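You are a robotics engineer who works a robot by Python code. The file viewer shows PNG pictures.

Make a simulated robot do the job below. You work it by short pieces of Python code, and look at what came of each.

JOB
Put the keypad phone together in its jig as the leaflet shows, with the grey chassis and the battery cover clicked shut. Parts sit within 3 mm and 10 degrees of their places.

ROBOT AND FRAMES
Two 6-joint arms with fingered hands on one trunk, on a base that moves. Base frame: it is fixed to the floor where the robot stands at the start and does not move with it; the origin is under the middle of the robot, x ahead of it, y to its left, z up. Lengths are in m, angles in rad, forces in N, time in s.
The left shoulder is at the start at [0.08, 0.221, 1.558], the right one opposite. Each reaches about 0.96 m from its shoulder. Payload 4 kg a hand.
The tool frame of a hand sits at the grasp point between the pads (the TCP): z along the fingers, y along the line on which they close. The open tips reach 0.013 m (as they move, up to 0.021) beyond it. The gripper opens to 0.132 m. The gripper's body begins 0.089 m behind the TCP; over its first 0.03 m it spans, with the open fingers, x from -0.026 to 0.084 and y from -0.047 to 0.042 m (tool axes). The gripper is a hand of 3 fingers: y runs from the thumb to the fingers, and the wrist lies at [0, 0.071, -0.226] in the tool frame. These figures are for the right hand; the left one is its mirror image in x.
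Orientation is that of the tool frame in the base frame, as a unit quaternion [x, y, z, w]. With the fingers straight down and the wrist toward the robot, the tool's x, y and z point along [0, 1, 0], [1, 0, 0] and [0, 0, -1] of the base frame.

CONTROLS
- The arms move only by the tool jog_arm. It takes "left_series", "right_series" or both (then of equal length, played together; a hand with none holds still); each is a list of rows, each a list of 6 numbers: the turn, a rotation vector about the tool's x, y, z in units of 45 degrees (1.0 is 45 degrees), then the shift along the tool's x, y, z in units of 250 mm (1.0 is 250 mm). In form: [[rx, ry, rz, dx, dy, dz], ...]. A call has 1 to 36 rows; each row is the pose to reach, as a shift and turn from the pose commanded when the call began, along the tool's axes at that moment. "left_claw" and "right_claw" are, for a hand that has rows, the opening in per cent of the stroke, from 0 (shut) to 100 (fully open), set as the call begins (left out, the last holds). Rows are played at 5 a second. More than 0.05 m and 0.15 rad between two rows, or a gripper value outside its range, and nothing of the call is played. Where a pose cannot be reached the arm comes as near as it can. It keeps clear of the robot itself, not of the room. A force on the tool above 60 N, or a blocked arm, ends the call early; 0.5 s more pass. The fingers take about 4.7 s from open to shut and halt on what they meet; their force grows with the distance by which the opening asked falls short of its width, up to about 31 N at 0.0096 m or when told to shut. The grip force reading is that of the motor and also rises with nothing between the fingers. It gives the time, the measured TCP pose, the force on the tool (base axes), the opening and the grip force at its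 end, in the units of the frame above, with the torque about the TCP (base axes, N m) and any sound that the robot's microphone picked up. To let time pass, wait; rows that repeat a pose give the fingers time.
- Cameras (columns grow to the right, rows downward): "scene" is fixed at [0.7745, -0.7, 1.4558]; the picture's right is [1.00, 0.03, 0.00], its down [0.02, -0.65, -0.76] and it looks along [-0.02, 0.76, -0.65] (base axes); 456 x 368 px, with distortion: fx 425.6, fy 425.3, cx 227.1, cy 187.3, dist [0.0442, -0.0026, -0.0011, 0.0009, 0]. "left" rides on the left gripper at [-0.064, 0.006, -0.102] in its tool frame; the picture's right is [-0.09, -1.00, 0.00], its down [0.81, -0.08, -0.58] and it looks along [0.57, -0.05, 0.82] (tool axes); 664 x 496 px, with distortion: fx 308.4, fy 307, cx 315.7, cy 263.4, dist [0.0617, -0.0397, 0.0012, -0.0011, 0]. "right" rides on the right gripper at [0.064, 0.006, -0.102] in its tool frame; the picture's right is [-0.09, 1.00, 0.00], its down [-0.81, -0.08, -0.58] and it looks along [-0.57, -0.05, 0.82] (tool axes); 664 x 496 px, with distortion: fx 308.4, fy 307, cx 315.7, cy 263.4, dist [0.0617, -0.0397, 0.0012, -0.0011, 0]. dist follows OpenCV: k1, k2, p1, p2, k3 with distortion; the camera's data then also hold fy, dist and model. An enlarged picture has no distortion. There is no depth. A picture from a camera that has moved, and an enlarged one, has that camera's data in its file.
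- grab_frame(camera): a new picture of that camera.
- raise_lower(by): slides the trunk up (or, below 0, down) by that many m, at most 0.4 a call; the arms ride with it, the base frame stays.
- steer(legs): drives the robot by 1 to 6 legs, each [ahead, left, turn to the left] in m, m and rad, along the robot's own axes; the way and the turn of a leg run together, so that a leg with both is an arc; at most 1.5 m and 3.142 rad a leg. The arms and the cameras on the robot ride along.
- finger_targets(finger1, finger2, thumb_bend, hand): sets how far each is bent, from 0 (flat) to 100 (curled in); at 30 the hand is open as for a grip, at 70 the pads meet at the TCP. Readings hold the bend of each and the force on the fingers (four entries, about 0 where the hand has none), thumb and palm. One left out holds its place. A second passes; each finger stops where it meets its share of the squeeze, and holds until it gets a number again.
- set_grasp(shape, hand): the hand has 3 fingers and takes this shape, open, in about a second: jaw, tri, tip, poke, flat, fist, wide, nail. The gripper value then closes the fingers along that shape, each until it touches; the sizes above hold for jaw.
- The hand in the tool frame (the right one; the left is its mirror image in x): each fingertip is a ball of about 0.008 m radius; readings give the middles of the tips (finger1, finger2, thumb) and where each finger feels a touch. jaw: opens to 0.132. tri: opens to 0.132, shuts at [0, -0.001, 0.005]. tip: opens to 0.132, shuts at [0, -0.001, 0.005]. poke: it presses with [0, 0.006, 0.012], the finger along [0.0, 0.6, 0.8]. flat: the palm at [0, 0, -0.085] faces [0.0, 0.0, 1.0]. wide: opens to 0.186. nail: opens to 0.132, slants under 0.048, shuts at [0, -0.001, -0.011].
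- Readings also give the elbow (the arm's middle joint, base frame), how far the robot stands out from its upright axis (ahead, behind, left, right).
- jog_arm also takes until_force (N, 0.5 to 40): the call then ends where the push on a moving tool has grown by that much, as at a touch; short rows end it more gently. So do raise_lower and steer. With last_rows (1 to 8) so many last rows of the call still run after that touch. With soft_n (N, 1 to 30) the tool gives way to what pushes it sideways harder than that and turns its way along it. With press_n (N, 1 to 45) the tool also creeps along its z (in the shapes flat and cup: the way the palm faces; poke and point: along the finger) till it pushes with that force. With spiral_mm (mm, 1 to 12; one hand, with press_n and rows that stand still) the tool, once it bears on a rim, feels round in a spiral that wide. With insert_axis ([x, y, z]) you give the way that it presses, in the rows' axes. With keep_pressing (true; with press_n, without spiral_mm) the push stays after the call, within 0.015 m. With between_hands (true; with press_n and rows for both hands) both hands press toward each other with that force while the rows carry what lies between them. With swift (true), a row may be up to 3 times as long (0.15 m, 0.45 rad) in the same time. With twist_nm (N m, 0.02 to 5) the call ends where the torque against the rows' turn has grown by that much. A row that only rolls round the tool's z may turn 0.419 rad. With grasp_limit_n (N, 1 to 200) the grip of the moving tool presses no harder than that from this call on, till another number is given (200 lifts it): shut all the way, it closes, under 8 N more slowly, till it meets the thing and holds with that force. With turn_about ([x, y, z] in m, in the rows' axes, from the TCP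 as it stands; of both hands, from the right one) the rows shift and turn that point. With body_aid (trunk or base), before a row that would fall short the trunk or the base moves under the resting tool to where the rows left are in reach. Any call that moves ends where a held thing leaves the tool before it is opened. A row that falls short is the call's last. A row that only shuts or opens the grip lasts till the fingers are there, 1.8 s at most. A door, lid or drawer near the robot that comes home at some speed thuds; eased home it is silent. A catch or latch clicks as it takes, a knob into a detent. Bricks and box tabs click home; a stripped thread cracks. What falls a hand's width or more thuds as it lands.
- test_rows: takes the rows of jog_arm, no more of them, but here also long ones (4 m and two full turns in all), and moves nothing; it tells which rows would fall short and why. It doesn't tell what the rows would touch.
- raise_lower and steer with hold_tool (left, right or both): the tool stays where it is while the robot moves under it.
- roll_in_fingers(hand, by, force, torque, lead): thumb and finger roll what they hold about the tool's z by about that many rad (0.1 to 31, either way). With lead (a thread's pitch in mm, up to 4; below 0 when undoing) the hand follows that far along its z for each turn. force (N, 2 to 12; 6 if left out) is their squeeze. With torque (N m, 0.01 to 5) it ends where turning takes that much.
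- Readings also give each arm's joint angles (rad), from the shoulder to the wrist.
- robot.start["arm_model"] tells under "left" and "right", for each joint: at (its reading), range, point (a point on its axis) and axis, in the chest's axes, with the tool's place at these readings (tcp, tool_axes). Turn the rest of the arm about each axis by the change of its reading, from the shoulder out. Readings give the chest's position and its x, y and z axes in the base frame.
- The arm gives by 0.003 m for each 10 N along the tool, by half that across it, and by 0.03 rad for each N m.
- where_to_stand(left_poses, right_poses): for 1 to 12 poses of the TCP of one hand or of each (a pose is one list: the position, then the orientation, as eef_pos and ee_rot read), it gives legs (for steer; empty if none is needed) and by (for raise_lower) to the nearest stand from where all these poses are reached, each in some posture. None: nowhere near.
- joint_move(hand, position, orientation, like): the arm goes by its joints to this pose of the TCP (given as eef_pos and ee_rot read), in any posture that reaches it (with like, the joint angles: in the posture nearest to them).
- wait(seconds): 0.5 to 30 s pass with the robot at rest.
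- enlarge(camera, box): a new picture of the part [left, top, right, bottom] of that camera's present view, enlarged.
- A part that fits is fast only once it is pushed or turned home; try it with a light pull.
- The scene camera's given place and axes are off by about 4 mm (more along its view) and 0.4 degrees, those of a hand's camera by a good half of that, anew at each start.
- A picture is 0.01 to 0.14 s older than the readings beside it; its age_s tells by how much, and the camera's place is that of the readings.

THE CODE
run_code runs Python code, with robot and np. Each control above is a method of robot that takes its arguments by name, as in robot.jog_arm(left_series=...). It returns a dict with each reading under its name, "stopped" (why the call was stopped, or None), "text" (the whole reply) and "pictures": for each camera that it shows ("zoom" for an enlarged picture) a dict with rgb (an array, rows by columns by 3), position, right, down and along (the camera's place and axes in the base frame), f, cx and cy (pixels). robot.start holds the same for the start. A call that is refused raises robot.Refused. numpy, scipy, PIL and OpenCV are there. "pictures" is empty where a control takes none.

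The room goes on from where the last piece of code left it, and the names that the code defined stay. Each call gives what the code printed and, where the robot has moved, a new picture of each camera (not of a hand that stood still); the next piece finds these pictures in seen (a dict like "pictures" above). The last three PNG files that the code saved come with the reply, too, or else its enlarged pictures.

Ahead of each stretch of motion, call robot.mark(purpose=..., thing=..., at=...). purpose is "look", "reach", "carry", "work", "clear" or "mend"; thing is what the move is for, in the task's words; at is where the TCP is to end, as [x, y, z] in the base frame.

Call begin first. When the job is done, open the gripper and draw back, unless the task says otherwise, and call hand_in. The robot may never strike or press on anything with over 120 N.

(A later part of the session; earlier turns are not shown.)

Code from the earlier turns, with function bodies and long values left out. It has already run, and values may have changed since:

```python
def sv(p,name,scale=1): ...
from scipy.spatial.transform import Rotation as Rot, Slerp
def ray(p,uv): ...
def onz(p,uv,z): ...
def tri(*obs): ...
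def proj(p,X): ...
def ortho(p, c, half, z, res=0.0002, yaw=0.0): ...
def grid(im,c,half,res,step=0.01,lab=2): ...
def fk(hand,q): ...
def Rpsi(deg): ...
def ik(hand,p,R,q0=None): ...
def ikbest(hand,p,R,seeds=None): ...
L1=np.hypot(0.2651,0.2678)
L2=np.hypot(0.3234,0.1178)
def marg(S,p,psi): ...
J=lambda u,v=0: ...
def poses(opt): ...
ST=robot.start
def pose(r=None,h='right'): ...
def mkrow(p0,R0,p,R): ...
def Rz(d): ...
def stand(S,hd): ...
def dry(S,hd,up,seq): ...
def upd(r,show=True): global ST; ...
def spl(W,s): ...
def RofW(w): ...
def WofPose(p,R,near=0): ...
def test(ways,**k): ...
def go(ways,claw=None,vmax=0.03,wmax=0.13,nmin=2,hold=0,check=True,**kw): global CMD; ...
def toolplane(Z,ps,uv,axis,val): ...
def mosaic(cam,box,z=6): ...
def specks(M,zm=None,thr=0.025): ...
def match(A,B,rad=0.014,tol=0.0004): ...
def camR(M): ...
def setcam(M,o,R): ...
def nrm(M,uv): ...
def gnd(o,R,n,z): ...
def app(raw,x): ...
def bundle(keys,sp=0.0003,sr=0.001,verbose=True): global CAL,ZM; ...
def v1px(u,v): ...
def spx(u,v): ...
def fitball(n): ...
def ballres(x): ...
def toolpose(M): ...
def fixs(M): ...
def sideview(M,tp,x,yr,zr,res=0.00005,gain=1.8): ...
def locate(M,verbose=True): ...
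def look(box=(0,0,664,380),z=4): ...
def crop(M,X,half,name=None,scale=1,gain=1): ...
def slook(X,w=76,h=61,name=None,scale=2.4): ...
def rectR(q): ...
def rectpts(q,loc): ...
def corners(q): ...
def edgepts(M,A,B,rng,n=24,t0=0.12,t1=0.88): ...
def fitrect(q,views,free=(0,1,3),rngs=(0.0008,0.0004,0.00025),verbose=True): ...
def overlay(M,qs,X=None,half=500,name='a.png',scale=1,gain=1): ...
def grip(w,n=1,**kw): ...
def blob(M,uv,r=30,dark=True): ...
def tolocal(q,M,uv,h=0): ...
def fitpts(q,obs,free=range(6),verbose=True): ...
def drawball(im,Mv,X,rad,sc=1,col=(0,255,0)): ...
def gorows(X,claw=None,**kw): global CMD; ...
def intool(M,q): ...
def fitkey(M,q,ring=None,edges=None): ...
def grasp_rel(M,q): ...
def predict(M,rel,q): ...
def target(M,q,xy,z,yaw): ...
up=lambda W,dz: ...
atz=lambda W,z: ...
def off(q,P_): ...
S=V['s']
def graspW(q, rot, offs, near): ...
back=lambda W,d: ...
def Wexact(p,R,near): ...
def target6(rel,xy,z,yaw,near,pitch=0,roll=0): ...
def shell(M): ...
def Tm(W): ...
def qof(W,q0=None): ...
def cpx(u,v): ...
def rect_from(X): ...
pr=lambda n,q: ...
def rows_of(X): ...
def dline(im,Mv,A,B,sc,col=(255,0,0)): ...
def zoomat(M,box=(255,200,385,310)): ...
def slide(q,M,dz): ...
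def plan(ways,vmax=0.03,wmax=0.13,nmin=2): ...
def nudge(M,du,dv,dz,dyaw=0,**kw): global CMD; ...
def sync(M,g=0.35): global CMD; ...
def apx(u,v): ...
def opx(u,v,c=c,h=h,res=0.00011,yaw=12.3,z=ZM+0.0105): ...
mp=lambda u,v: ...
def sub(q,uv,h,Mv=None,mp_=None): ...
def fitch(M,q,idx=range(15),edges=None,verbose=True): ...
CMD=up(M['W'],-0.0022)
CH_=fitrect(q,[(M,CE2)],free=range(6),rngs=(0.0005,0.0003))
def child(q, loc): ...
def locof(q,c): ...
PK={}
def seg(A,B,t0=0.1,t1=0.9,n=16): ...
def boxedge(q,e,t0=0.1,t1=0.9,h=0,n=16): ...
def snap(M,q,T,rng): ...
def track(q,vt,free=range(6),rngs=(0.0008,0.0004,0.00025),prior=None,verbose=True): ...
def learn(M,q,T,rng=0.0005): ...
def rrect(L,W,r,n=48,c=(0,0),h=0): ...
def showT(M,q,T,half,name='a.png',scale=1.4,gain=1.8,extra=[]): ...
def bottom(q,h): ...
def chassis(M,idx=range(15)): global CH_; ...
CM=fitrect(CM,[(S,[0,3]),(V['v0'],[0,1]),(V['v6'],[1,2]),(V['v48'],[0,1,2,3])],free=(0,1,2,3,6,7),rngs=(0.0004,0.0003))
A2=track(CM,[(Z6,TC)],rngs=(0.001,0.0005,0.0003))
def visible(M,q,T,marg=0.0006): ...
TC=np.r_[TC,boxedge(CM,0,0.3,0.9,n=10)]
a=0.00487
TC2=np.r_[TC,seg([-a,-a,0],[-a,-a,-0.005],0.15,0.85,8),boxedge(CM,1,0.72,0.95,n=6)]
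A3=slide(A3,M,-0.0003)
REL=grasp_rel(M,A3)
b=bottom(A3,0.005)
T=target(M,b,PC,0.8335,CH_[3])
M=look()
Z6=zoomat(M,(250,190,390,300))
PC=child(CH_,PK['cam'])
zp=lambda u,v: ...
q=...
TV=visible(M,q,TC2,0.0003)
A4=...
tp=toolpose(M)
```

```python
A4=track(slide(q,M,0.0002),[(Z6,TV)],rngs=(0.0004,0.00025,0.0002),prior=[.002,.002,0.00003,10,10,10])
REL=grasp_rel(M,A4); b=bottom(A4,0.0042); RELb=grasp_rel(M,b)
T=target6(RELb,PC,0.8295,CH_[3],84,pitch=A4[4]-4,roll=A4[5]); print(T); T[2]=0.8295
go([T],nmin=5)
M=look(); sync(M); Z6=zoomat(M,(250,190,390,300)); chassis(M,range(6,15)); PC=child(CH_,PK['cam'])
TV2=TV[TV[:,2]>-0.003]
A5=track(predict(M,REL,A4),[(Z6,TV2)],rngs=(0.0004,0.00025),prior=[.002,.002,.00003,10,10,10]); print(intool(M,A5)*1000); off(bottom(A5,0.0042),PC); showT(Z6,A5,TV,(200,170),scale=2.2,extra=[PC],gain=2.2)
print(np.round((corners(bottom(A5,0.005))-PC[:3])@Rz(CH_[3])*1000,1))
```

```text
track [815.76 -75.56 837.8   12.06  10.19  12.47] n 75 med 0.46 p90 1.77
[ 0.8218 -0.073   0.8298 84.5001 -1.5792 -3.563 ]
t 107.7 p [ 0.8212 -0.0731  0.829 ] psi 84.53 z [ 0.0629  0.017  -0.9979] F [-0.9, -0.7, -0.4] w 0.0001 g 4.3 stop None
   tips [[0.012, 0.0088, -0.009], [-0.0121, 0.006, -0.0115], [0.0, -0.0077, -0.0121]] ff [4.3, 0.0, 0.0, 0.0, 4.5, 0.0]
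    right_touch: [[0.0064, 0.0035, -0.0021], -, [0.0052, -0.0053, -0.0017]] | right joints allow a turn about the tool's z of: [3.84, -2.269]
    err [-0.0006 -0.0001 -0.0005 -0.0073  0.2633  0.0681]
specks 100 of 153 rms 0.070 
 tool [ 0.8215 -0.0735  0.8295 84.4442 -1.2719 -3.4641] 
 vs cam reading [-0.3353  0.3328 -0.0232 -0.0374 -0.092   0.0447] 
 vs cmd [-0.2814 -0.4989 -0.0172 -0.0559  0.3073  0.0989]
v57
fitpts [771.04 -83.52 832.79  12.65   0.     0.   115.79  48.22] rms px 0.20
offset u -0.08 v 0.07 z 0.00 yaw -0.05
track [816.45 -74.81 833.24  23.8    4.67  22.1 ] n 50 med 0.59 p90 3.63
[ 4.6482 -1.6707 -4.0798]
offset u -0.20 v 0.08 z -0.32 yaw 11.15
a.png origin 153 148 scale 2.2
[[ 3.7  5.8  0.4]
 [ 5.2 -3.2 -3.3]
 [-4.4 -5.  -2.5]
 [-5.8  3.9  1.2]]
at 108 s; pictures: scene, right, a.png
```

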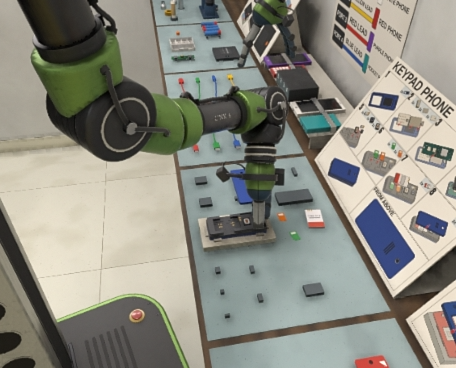

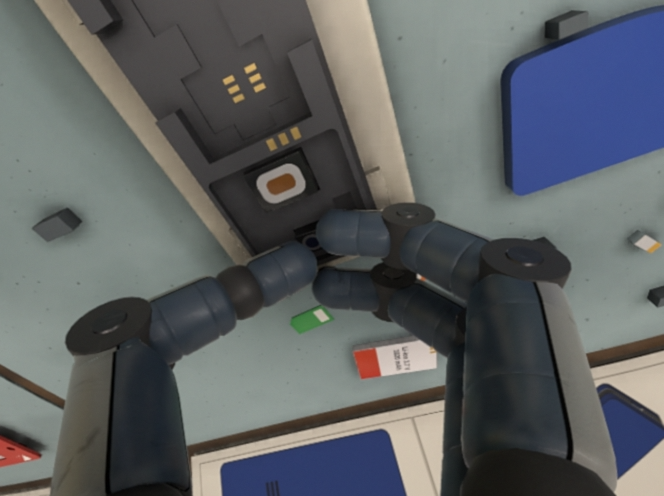

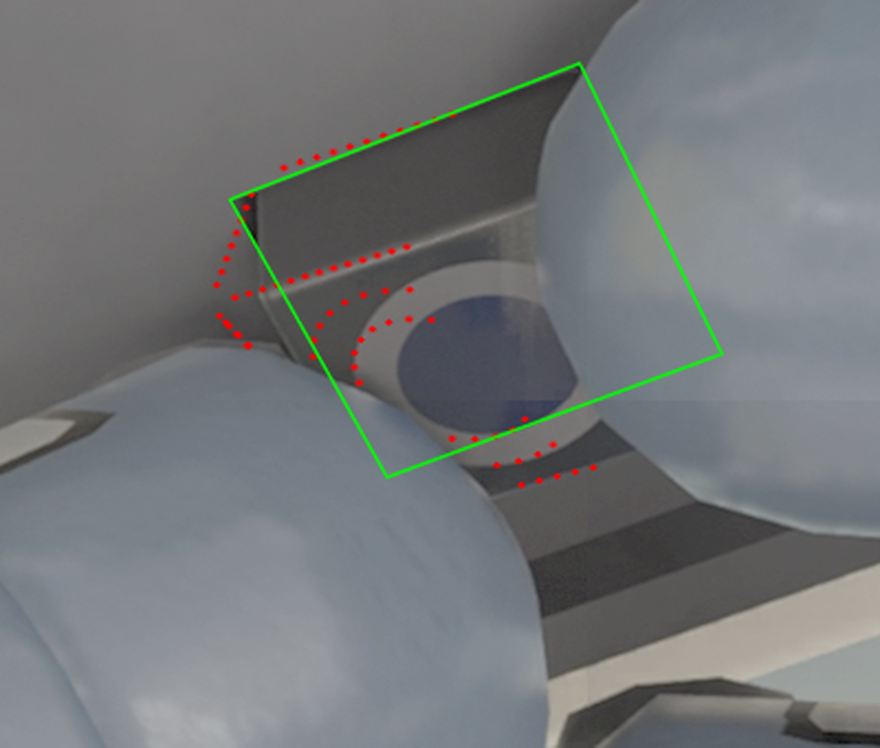

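```python
zp=lambda u,v:(np.array([u,v])+.5)/2.2-.5+[153,148]
q=predict(M,REL,A4); q[3:6]=12.6,0,0
q=fitpts(q,[(Z6,[[-a,-a,0],[0,0,0],[-a,0.0035,0]],[zp(257,296),zp(494,365),zp(520,205)])],free=(0,1,3))
TV=visible(M,q,TC2,0.0003); TV2=TV[TV[:,2]>-0.003]
for zs in (0.001,0.00003):
    A5=track(q,[(Z6,TV2)],rngs=(0.0004,0.00025,0.0002),prior=[.002,.002,zs,10,10,10]); print(intool(M,A5)*1000); off(bottom(A5,0.0042),PC)
    print(np.round((corners(bottom(A5,0.005))-PC[:3])@Rz(CH_[3])*1000,1))
showT(Z6,A5,TV,(200,170),scale=2.2,gain=2.2)
```

```text
fitpts [816.39 -73.41 833.24  14.48   0.     0.     9.74   9.75] rms px 3.96
track [816.9  -73.56 832.31  12.9    6.35   1.02] n 56 med 0.32 p90 1.18
[ 4.3842 -0.4096 -3.1036]
offset u 0.66 v -0.21 z -1.55 yaw 0.26
[[ 5.4  4.7 -2.8]
 [ 5.4 -5.1 -3. ]
 [-4.3 -5.1 -1.9]
 [-4.3  4.7 -1.7]]
track [816.26 -73.43 833.23  12.27   6.98   1.37] n 56 med 0.27 p90 0.70
[ 4.9754 -0.3208 -4.0683]
offset u 0.02 v 0.09 z -0.61 yaw -0.37
[[ 4.8  4.9 -1.9]
 [ 4.7 -4.8 -2.1]
 [-5.  -4.7 -0.9]
 [-4.9  5.  -0.7]]
a.png origin 174 142 scale 2.2
at 108 s; pictures: a.png
```

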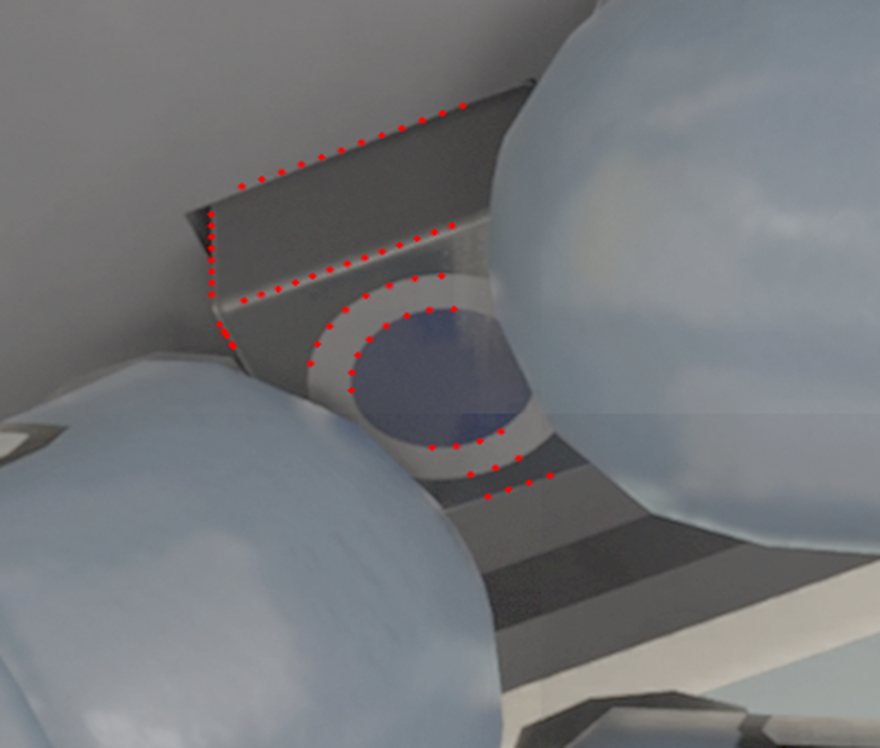

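```python
robot.mark(purpose='clear',thing='camera module',at=list(M['W'][:3]))
grip(0.0135); M=look(); sync(M); Z6=zoomat(M,(250,190,390,300)); chassis(M,range(6,15)); PC=child(CH_,PK['cam'])
q=CM.copy(); q[:4]=PC[:4]; q[2]=0.8322
TV=visible(M,q,TC,0.0003); TV2=TV[TV[:,2]>-0.003]
A6=track(q,[(Z6,TV2)],rngs=(0.0006,0.0003,0.0002)); off(A6,PC); showT(Z6,A6,TV2,(300,220),extra=[PC],gain=2)
Zm=zoomat(M,(600,205,664,285)); sv(Zm,'b.png',1.6)
```

```text
t 108.8 p [ 0.8211 -0.0732  0.829 ] psi 84.53 z [ 0.0629  0.017  -0.9979] F [0.8, 0.6, -0.2] w 0.0128 g 0.1 stop None
   tips [[0.0118, 0.015, -0.0102], [-0.0117, 0.0145, -0.0111], [0.0005, -0.0156, -0.0111]] ff [0.0, 0.0, 0.0, 0.0, 0.0, 0.0]
    right_mean force: [-0.27, -0.18, 0.02] | right joints allow a turn about the tool's z of: [3.84, -2.269]
specks 108 of 168 rms 0.068 
 tool [ 0.8213 -0.0737  0.8295 84.4404 -1.2693 -3.4383] 
 vs cam reading [-0.3614  0.2622  0.046  -0.0322 -0.0996  0.0498] 
 vs cmd [-0.3477 -0.5198  0.0334 -0.0205  0.0948  0.0555]
v58
fitpts [771.02 -83.56 832.79  12.64   0.     0.   115.79  48.22] rms px 0.19
offset u -0.03 v -0.03 z 0.00 yaw -0.01
track [816.56 -73.73 830.84  11.46  -1.82  -0.52] n 96 med 0.39 p90 1.08
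offset u 0.79 v -0.33 z 1.16 yaw -1.17
a.png origin 73 76 scale 1.4
at 109 s; pictures: scene, right, a.png, b.png
```

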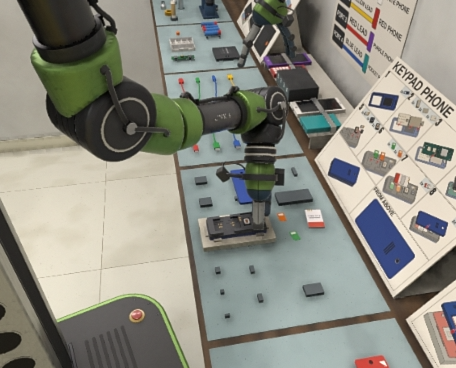

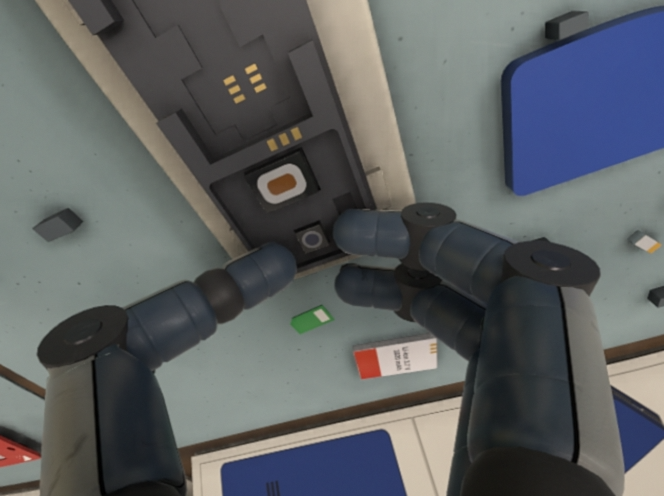

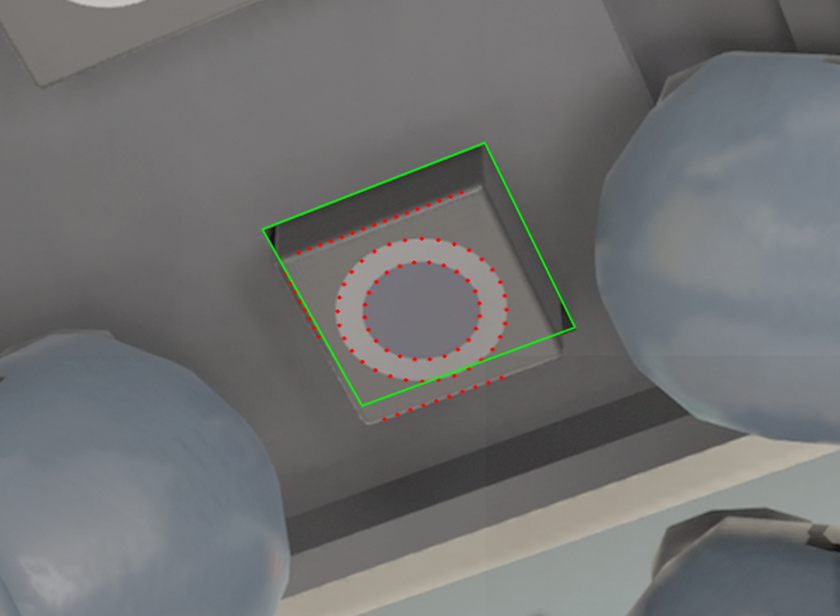

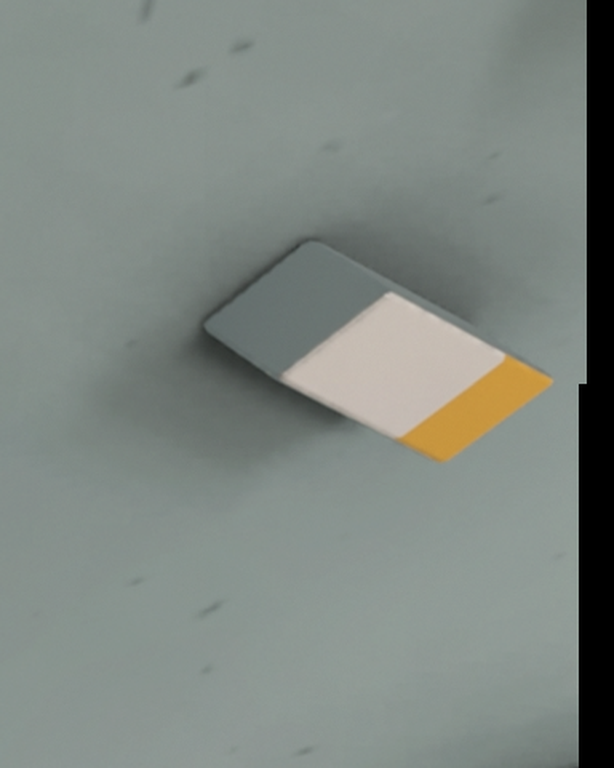

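```python
X=np.array([tri((S,cpx(*a_)),(Zm,(np.array(b_)+.5)/1.6-.5))[0] for a_,b_ in [((227,206),(556,380)),((249,214),(445,464)),((212,252),(279,378)),((189,241),(390,291))]])
MO=rect_from(X); pr('motor',MO)
MO=fitrect(MO,[(S,[0,1,2,3]),(Zm,[0,1,2,3])],free=(0,1,2,3,6,7),rngs=(0.0005,0.0003))
G=graspW(MO,7.5,[-0.0061,-0.0011,-0.0044],63); print(G)
DT=0.085
Gu=up(G,DT+0.008)
ways=[np.r_[CMD[:2],0.85,CMD[3],0,0],[0.84,0.0,0.86,78],[0.855,0.06,0.878,68],Gu]
test(ways,vmax=0.02)
print(robot.test_rows(right_series=rows_of(list(plan(ways,0.02))+[up(G,DT),up(G,DT-0.003)]))['text'])
```

```text
motor [868.8  83.7 807.1  52.6   0.    0.   14.1   5.8]
fit [868.6   83.39 807.28  55.04   0.     0.    13.92   5.83] res px [(0, 24, 0.0), (1, 24, 0.0), (2, 24, 0.0), (3, 24, 0.0), (0, 24, 0.0), (1, 24, 0.3), (2, 24, 0.1), (3, 24, 0.2)]
[ 0.8637  0.0872  0.8029 62.5355  0.      0.    ]
13 rows: every row is in reach
every row is in reach
right fingertips at the last pose, as now bent (base frame): [[0.86, 0.106, 0.896], [0.88, 0.094, 0.897], [0.856, 0.073, 0.898]]
at 109 s; pictures: scene
```

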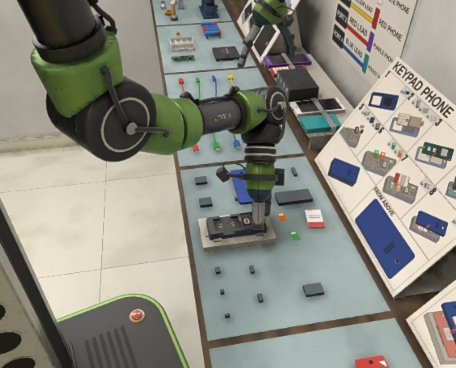

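```python
Lf=robot.grab_frame(camera='left')['pictures']['left']
Sh=fixs(mosaic('scene',[255,40,345,140])); sv(Sh,'a.png',1.8); sv(Lf,'b.png',1.5)
p,R=pose(h='left'); print([p+R@t for t in np.array(ST['left_fingertips'])])
```

```text
[array([0.9119, 0.4007, 0.9803]), array([0.9013, 0.4216, 0.9803]), array([0.7745, 0.3411, 0.9812])]
at 109 s; pictures: a.png, b.png
```

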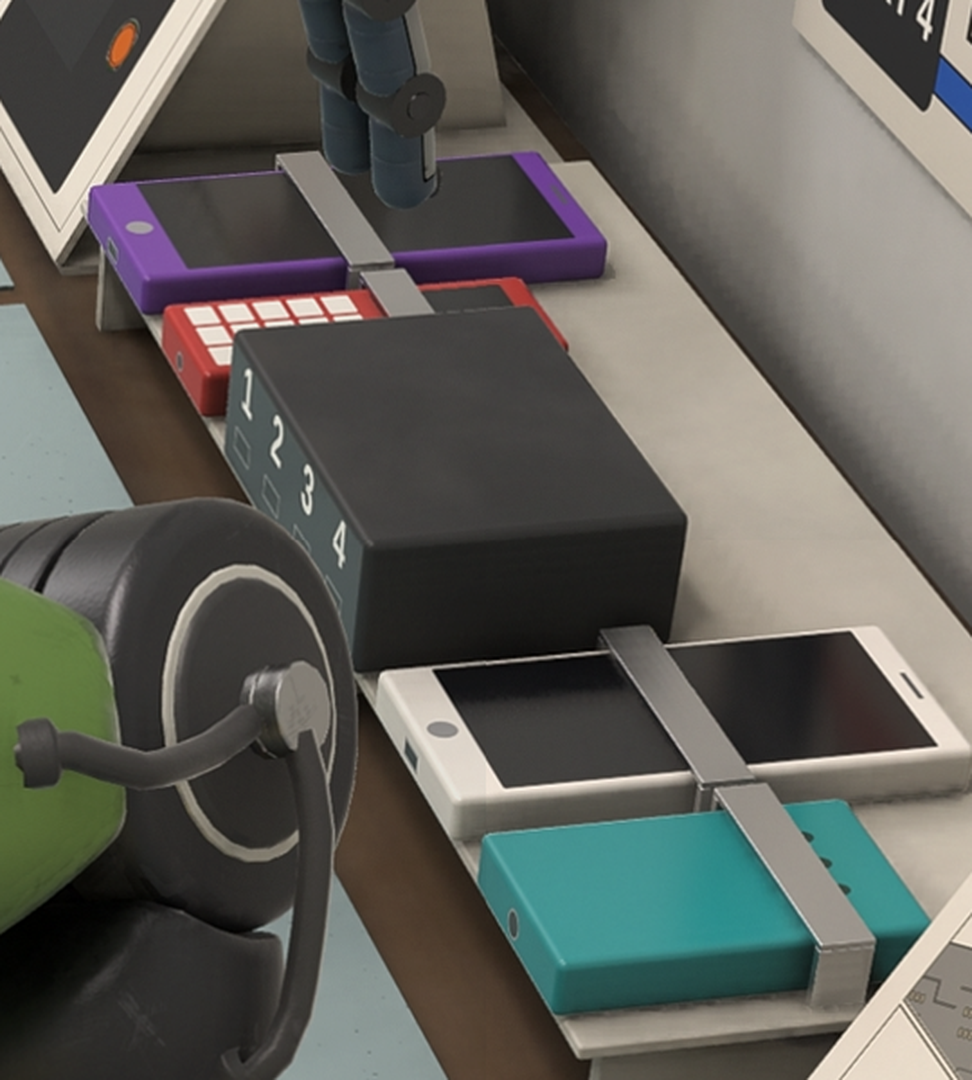

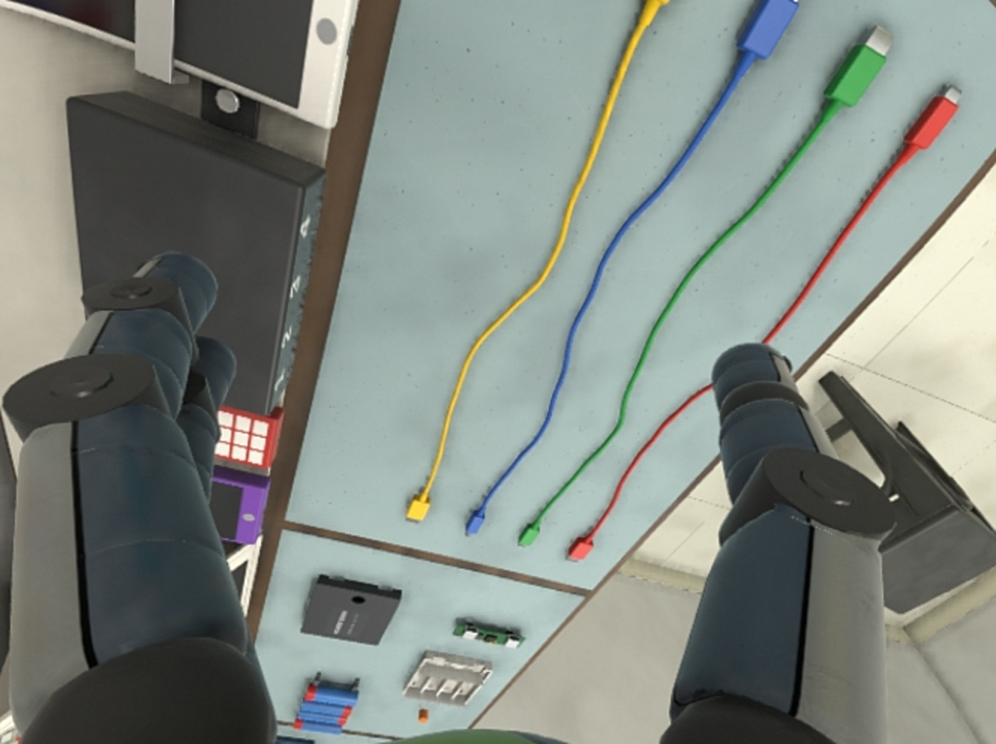

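```python
import inspect
print(CMD, MO, G, Gu, DT)
print(ways)
try:
    for a,b in [((370,545),(305,185)),((686,517),(67,100))]:
        print(tri((Sh,np.array(a)/1.8),(Lf,np.array(b)/1.5)))
except Exception as e: print(e)
```

```text
[ 0.8215 -0.0734  0.8295 84.4466 -1.2977 -3.4549] [ 0.8686  0.0834  0.8073 55.0355  0.      0.      0.0139  0.0058] [ 0.8637  0.0872  0.8029 62.5355  0.      0.    ] [ 0.8637  0.0872  0.8959 62.5355  0.      0.    ] 0.085
[array([ 0.8215, -0.0734,  0.85  , 84.4466,  0.    ,  0.    ]), [0.84, 0.0, 0.86, 78], [0.855, 0.06, 0.878, 68], array([ 0.8637,  0.0872,  0.8959, 62.5355,  0.    ,  0.    ])]
(array([0.9115, 0.3927, 0.8819]), [np.float64(0.0003292648304454121), np.float64(0.0003292648304457081)])
(array([0.9962, 0.4134, 0.8804]), [np.float64(0.0006490139319951879), np.float64(0.0006490139319953132)])
at 109 s; pictures: none, as the robot has not moved
```

```python
Rl=Rot.from_quat(ST['left_ee_rot']).as_matrix()
rows=[list(np.r_[0,0,0,Rl.T@np.array([0,0,dz])/0.25]) for dz in (0.03,0.06,0.085)]
print(robot.test_rows(left_series=rows)['text'].split('\n')[0])
test(ways)
print(ST['text'])
```

```text
left hand would fall short: row 1, 2, 3 (row 1: joint 5 at its end (1 is at the shoulder); short by 0.028 m and 0.0 rad; no clear posture reaches the last pose from here; with body_aid the robot looks for a place from which the rows are in reach)
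10 rows: every row is in reach
clock: 108.8
left_eef_pos: [0.8412, 0.3765, 0.9851]
left_ee_rot: [0.517, 0.856, -0.001, -0.001]
left_force: [0.6, -0.1, -0.4]
left_mean force: [0.03, 0.09, -0.03]
left_ft_torque: [-0.04, -0.02, 0.01]
left_gripper_width: 0.1322
left_finger_force: 0.0
left_shape: jaw
left_bend: [30.0, 30.0, 30.0]
left_finger forces: [0.0, 0.0, 0.0, 0.0, 0.1, 0.0]
left_fingertips: [[-0.0115, 0.0739, 0.0046], [0.0119, 0.0742, 0.0046], [-0.0003, -0.0755, 0.0041]]
left_joint angles: [0.028, 0.838, 0.0, 0.48, -0.019, -2.016, -0.03]
left_elbow: [0.6225, 0.2486, 1.3331]
right_eef_pos: [0.8211, -0.0732, 0.829]
right_ee_rot: [0.048, 0.998, 0.01, 0.031]
right_force: [0.8, 0.6, -0.2]
right_mean force: [-0.27, -0.18, 0.02]
right_ft_torque: [0.01, 0.02, -0.01]
right_gripper_width: 0.0128
right_finger_force: 0.1
right_shape: nail
right_bend: [71.0, 72.0, 52.0]
right_finger forces: [0.0, 0.0, 0.0, 0.0, 0.0, 0.0]
right_fingertips: [[0.0118, 0.015, -0.0102], [-0.0117, 0.0145, -0.0111], [0.0005, -0.0156, -0.0111]]
right_joint angles: [-0.363, 0.051, 0.0, 1.25, -0.431, -1.826, -0.599]
right_elbow: [0.5986, -0.2479, 1.1873]
right joints allow a turn about the tool's z of: [3.84, -2.269]
trunk travel left (down, up): [-0.811, 0.029]
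robot x, y, heading: [0.39, -0.1333, 0.484]
stands out: [0.765, 0.29, 0.295, 0.313]
chest position: [0.3925, -0.1303, 1.559]
chest axes: [[0.8841, 0.4673, -0.0029], [-0.4673, 0.8841, -0.0003], [0.0024, 0.0016, 1.0]]
at 109 s; pictures: scene
```

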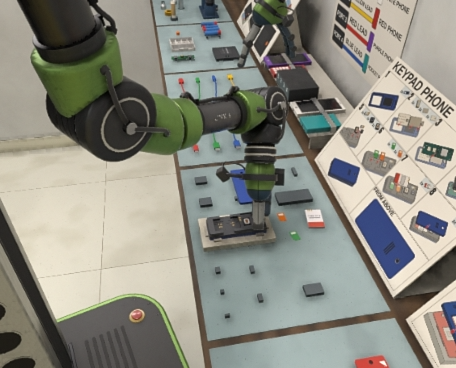

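```python
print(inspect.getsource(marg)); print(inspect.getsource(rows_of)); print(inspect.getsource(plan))
for d in (0.04,0.05,0.06,0.07,0.085):
    print(d, marg(np.array([0.565,-0.29,1.558-d]),G[:3],G[3]))
print(robot.where_to_stand(right_poses=[list(np.r_[G[:3],Rot.from_matrix(RofW(G)).as_quat()])])['text'].split('\n')[0])
for a in (0.1,-0.1,0.14,-0.14):
    rows=[list(np.r_[a*f/(np.pi/4),0,0,Rl.T@np.array([0,0,0.03*f])/0.25]) for f in (0.33,0.66,1)]
    print(a,robot.test_rows(left_series=rows)['text'].split('\n')[0])
```

```text
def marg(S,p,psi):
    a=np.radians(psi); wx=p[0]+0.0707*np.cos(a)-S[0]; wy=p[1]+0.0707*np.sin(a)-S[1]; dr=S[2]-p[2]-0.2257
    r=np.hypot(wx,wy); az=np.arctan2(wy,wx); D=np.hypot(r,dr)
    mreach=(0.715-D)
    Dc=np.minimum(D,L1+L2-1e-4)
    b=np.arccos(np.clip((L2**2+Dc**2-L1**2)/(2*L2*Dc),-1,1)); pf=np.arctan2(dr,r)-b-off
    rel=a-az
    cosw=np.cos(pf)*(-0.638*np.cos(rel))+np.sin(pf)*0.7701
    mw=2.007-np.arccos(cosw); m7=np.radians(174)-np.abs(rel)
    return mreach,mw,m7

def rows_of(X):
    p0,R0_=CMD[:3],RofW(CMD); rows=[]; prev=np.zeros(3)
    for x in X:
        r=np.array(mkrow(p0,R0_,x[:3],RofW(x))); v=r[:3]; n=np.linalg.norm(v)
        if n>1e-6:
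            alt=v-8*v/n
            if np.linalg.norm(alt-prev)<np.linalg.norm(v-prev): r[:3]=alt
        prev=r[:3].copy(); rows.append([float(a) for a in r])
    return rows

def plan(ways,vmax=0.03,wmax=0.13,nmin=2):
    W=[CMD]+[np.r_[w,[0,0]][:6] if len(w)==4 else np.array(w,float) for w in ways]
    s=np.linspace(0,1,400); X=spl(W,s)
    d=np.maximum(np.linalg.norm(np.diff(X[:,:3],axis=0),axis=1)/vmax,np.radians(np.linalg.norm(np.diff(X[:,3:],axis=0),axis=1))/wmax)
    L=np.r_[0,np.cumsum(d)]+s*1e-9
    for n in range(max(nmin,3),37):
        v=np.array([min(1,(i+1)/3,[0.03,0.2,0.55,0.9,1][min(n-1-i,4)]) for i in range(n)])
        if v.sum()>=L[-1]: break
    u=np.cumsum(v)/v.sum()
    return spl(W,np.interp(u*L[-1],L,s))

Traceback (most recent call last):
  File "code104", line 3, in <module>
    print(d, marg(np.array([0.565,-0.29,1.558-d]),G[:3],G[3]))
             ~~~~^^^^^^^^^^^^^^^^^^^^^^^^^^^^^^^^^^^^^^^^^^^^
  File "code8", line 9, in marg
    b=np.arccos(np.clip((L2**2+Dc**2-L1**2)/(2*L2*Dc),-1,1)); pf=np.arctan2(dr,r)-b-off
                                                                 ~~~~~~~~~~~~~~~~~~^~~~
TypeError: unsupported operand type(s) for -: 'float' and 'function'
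at 109 s; pictures: none, as the robot has not moved
```

```python
def reachD(S_,p,psi):
    a=np.radians(psi); return np.linalg.norm([p[0]+0.0707*np.cos(a)-S_[0],p[1]+0.0707*np.sin(a)-S_[1],S_[2]-p[2]-0.2257])
print(L1,L2)
for d in (0.04,0.05,0.06,0.07,0.085):
    print(d, reachD(np.array([0.565,-0.29,1.558-d]),G[:3],G[3]))
print(robot.where_to_stand(right_poses=[[float(a) for a in np.r_[G[:3],Rot.from_matrix(RofW(G)).as_quat()]]])['text'].split('\n')[0])
for a in (0.1,-0.1,0.14,-0.14):
    rows=[[float(b) for b in np.r_[a*f/(np.pi/4),0,0,Rl.T@np.array([0,0,0.03*f])/0.25]] for f in (0.33,0.66,1)]
    print(a,robot.test_rows(left_series=rows)['text'].split('\n')[0])
```

```text
0.376822040225887 0.34418657730945873
0.04 0.7367562520322295
0.05 0.7301516175512187
0.06 0.7236248989060178
0.07 0.7171782233314307
0.085 0.7076630685410623
legs: [[0.3, 0.15, 0.0]]
0.1 every row is in reach
-0.1 left hand would fall short: row 1, 2, 3 (row 1: joint 5 at its end (1 is at the shoulder); short by 0.009 m and 0.035 rad; no clear posture reaches the last pose from here; it does with the base 0.6 m ahead and 0.0 to the left; it does with the tool turned by [0.506, -0.157, 0.035] rad about the base axes; with body_aid the robot looks for a place from which the rows are in reach)
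0.14 left hand would fall short: row 2, 3 (row 2: the arm is stretched; short by 0.008 m and 0.035 rad; no clear posture reaches the last pose from here; with body_aid the robot looks for a place from which the rows are in reach)
-0.14 left hand would fall short: row 1, 2, 3 (row 1: joint 5 at its end (1 is at the shoulder); short by 0.009 m and 0.035 rad; no clear posture reaches the last pose from here; it does with the base 0.6 m ahead and 0.0 to the left; it does with the tool turned by [0.489, -0.157, 0.052] rad about the base axes; with body_aid the robot looks for a place from which the rows are in reach)
at 109 s; pictures: scene
```

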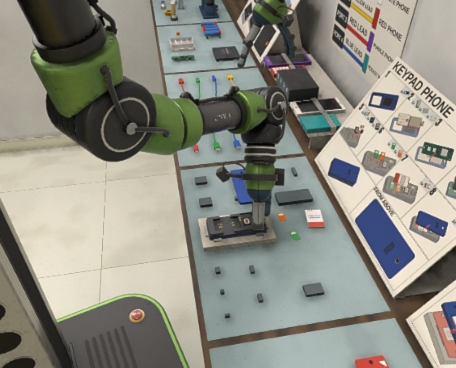

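```python
n=len(plan(ways))
fs=[(1-np.cos(np.pi*(i+1)/n))/2 for i in range(n)]
lrows=[[float(b) for b in np.r_[0.1*f/(np.pi/4),0,0,Rl.T@np.array([0,0,0.03*f])/0.25]] for f in fs]
print(robot.test_rows(left_series=lrows)['text'].split('\n')[0])
robot.mark(purpose='reach',thing='vibration motor',at=[float(a) for a in G[:3]])
r=go(ways,left_series=lrows)
print(r['left_eef_pos'],r['left_force'],r['chest position'] if 'chest position' in r else '')
Rl=Rot.from_quat(r['left_ee_rot']).as_matrix(); print([np.array(r['left_eef_pos'])+Rl@np.array(t) for t in r['left_fingertips']])
```

```text
left hand would fall short: row 8 (row 8: joint 5 at its end (1 is at the shoulder); short by 0.003 m and 0.017 rad; no clear posture reaches the last pose from here; with body_aid the robot looks for a place from which the rows are in reach)
t 112.3 p [0.8636 0.0876 0.8964] psi 62.71 z [ 0.0053  0.0049 -1.    ] F [0.0, 0.4, -0.7] w 0.0132 g 0.0 stop None
   tips [[0.0118, 0.015, -0.0102], [-0.0117, 0.0145, -0.0111], [0.0005, -0.0156, -0.0111]] ff [0.0, 0.0, 0.0, 0.1, 0.0, 0.1]
    left joints allow a turn about the tool's z of: [0.349, -0.349] | right joints allow a turn about the tool's z of: [3.142, -2.793]
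    err [-0.0001  0.0004  0.0005  0.17   -0.388  -0.1416]
[0.841, 0.3745, 1.0174] [-1.0, 0.1, 0.4] [0.393, -0.1288, 1.5585]
[array([0.911 , 0.3984, 1.0055]), array([0.9004, 0.4192, 1.0055]), array([0.7743, 0.339 , 1.0208])]
at 112 s; pictures: scene, right, left
```

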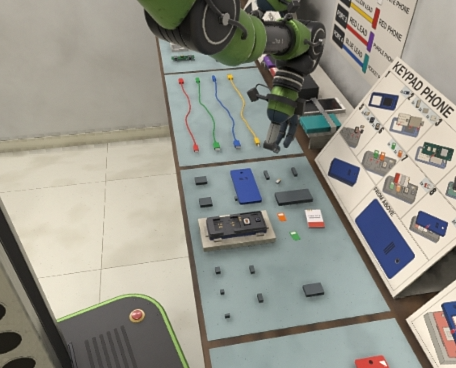

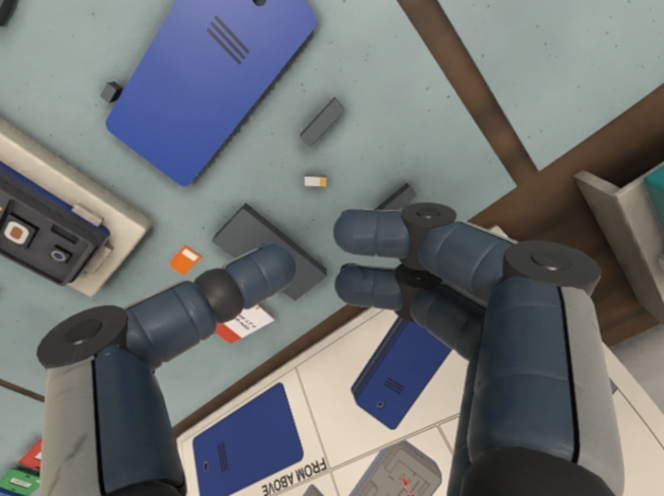

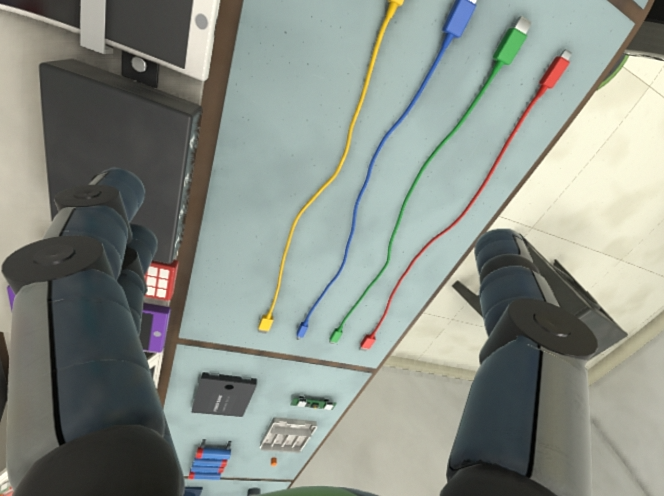

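```python
M=look(); print(M['W'],CMD)
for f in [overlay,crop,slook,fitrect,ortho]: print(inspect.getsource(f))
overlay(M,[MO],MO[:3],0.02,'a.png')
```

```text
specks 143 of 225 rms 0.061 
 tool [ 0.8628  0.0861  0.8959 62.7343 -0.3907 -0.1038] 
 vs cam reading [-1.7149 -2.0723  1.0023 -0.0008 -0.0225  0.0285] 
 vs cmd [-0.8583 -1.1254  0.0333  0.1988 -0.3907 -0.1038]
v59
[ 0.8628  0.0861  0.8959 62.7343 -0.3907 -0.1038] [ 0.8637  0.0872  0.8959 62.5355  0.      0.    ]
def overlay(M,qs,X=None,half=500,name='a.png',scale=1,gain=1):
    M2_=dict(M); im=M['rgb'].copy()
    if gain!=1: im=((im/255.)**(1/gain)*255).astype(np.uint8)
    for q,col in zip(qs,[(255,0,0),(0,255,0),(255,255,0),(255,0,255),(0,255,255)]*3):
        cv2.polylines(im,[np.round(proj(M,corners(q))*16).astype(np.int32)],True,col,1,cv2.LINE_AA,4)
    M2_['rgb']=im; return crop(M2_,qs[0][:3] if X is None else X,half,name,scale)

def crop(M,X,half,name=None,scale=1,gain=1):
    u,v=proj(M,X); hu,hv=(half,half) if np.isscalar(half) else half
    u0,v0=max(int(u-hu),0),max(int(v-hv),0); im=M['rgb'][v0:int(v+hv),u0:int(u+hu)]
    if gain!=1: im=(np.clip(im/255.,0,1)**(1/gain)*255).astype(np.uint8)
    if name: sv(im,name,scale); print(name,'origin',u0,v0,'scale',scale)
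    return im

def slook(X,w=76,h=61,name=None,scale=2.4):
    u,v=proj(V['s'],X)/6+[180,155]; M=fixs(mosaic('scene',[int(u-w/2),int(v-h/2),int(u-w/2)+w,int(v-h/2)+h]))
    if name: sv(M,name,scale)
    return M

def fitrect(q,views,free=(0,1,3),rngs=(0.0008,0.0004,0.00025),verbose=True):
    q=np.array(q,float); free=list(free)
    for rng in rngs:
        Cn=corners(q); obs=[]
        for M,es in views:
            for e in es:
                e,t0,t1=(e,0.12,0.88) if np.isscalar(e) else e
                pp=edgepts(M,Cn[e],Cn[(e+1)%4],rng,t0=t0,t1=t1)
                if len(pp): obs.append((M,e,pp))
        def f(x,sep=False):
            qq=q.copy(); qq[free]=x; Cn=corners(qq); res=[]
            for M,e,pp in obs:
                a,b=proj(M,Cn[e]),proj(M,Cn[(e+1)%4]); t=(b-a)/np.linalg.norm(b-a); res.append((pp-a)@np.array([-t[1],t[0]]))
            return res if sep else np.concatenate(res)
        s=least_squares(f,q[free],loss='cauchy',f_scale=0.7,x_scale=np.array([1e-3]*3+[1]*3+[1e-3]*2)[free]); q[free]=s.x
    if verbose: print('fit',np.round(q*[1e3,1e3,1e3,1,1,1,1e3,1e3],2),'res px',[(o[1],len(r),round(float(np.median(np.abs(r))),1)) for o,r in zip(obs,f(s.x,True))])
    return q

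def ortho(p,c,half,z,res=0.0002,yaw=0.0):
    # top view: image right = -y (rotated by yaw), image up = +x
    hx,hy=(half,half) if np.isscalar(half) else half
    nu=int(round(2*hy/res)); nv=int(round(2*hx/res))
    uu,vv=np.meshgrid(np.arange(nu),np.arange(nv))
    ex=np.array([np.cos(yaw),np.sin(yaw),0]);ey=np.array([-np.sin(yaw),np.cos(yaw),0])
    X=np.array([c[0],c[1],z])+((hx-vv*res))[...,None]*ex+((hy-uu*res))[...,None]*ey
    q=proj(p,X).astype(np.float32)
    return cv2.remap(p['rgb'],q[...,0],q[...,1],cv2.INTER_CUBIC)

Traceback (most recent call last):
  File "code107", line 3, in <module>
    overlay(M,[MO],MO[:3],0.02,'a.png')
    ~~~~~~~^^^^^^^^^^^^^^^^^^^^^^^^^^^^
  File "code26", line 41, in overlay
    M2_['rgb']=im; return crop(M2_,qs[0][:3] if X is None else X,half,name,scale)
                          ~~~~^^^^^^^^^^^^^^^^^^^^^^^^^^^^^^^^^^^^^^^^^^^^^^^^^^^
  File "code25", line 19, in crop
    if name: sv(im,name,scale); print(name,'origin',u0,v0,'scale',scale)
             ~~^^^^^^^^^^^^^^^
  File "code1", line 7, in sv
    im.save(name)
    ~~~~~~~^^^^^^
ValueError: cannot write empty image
at 112 s; pictures: none, as the robot has not moved
```

```python
overlay(M,[MO],MO[:3],120,'a.png',4)
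Sp=slook(CH_[:3],name='b.png')
sv(M,'c.png',0.6)
```

```text
a.png origin 1141 606 scale 4
at 112 s; pictures: a.png, b.png, c.png
```

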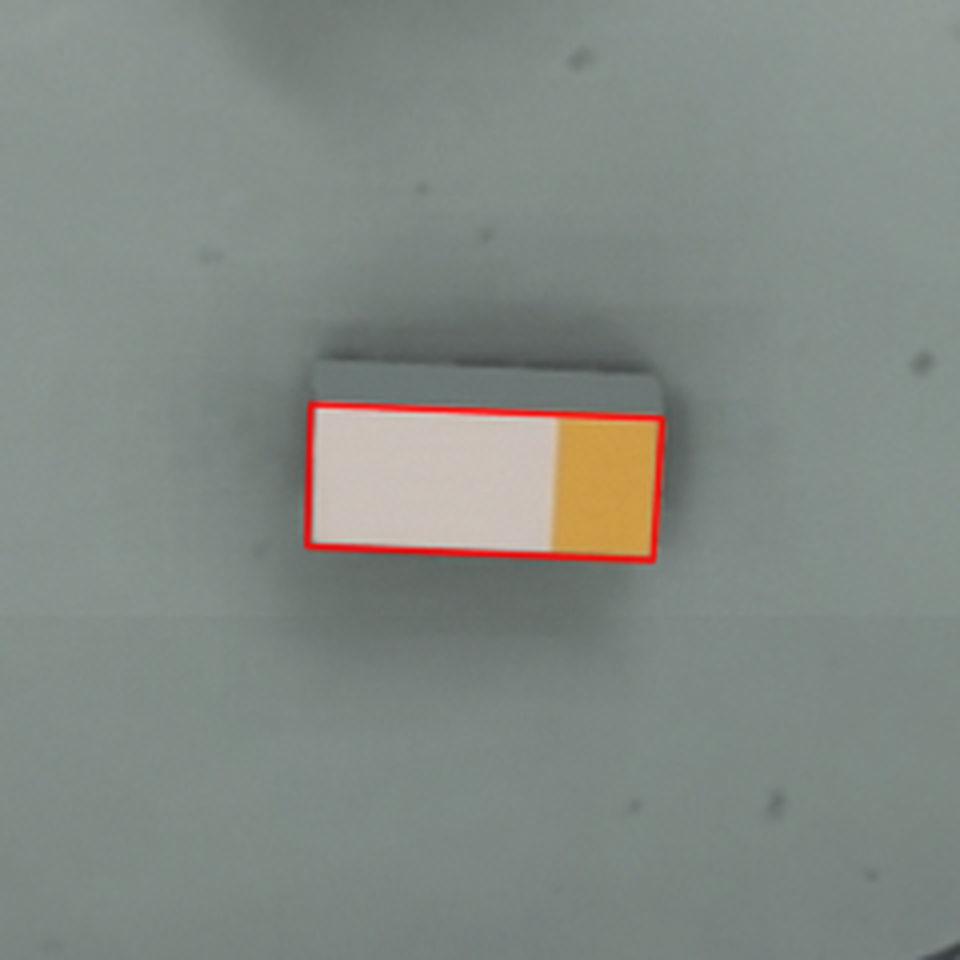

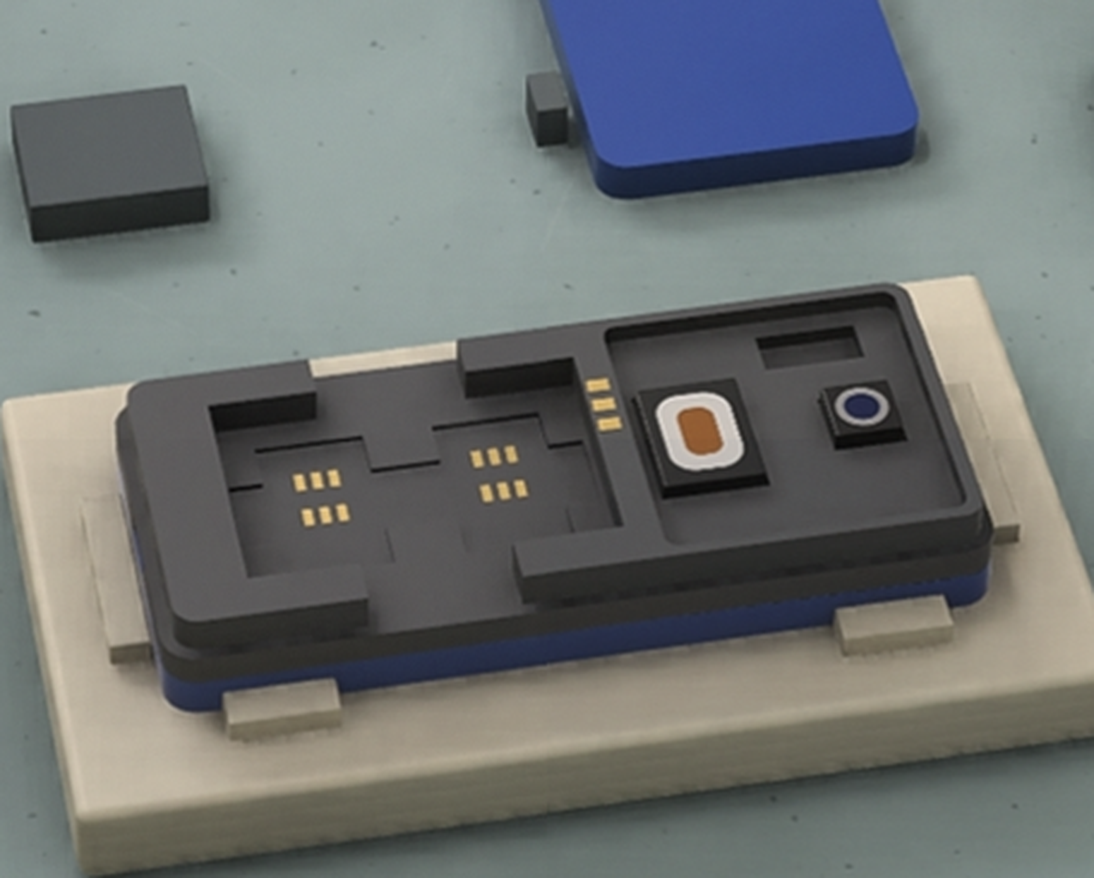

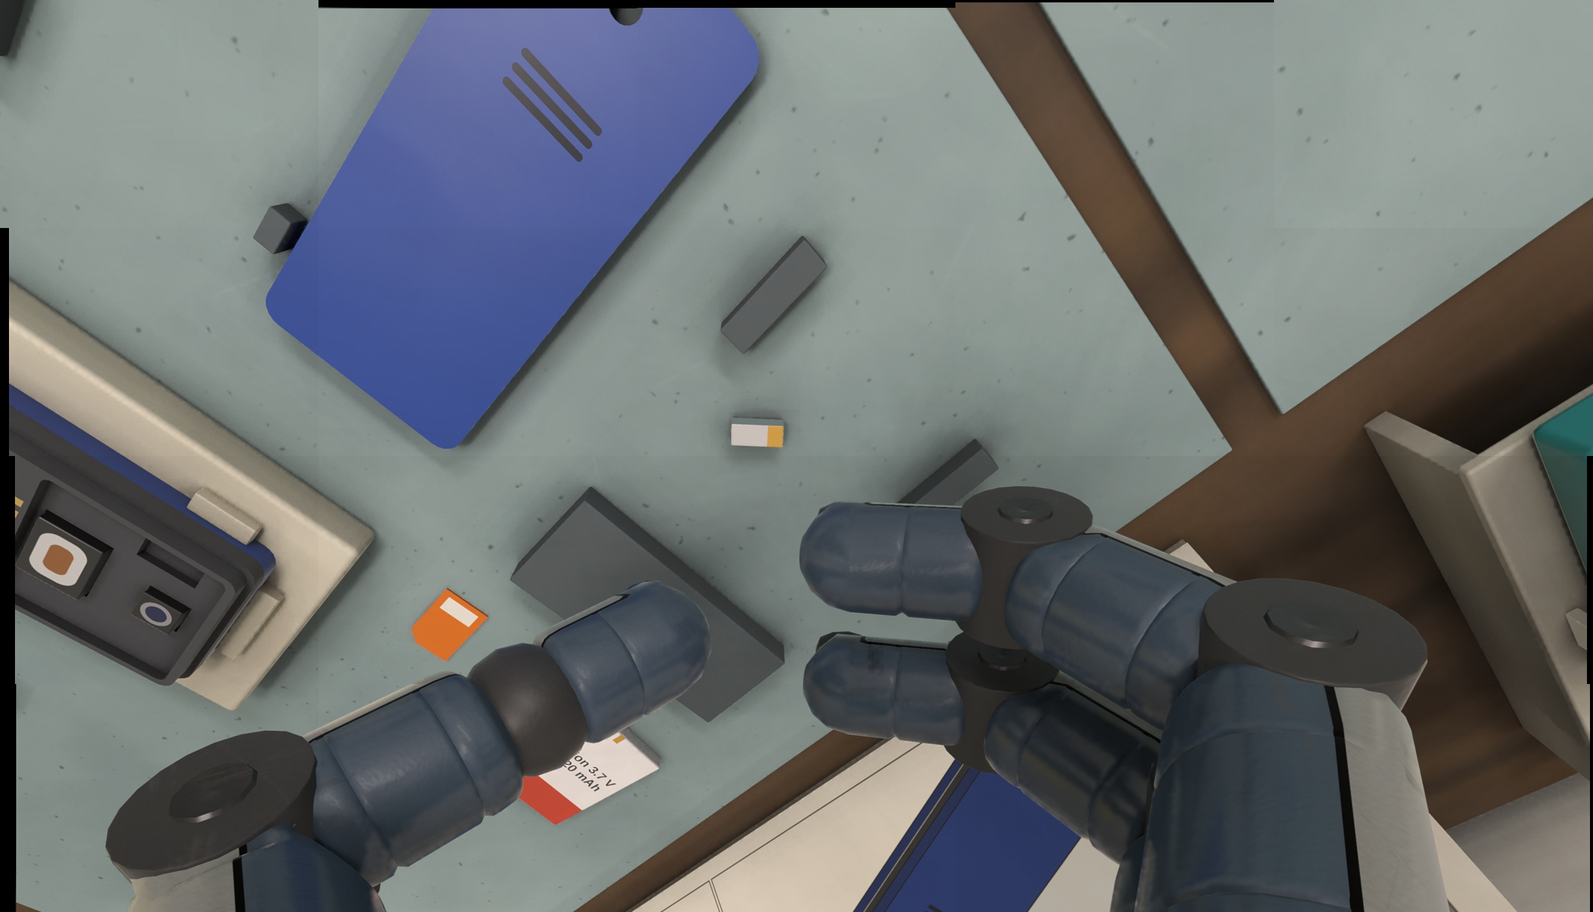

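```python
r=upd(robot.raise_lower(by=-DT)); CMD[2]-=DT
M=look(); print(intool(M,MO))
overlay(M,[MO],MO[:3],400,'a.png',1.3)
```

```text
t 114.0 p [0.8624 0.0859 0.8113] psi 62.71 z [ 0.0053  0.0049 -1.    ] F [0.0, 1.3, 0.4] w 0.0132 g 0.0 stop None
   tips [[0.0118, 0.015, -0.0102], [-0.0117, 0.0145, -0.0111], [0.0005, -0.0156, -0.0111]] ff [0.1, 0.0, 0.1, 0.1, 0.0, 0.0]
specks 58 of 89 rms 0.058 
 tool [ 0.8623  0.0853  0.8119 62.7263 -0.3688 -0.0986] 
 vs cam reading [-2.151  -1.3598  0.4155 -0.094  -0.0801  0.0537] 
 vs cmd [-1.3765 -1.8737  0.9765  0.1908 -0.3688 -0.0986]
v60
[-0.0065  0.0011  0.0046]
a.png origin 875 617 scale 1.3
at 114 s; pictures: scene, right, left, a.png
```

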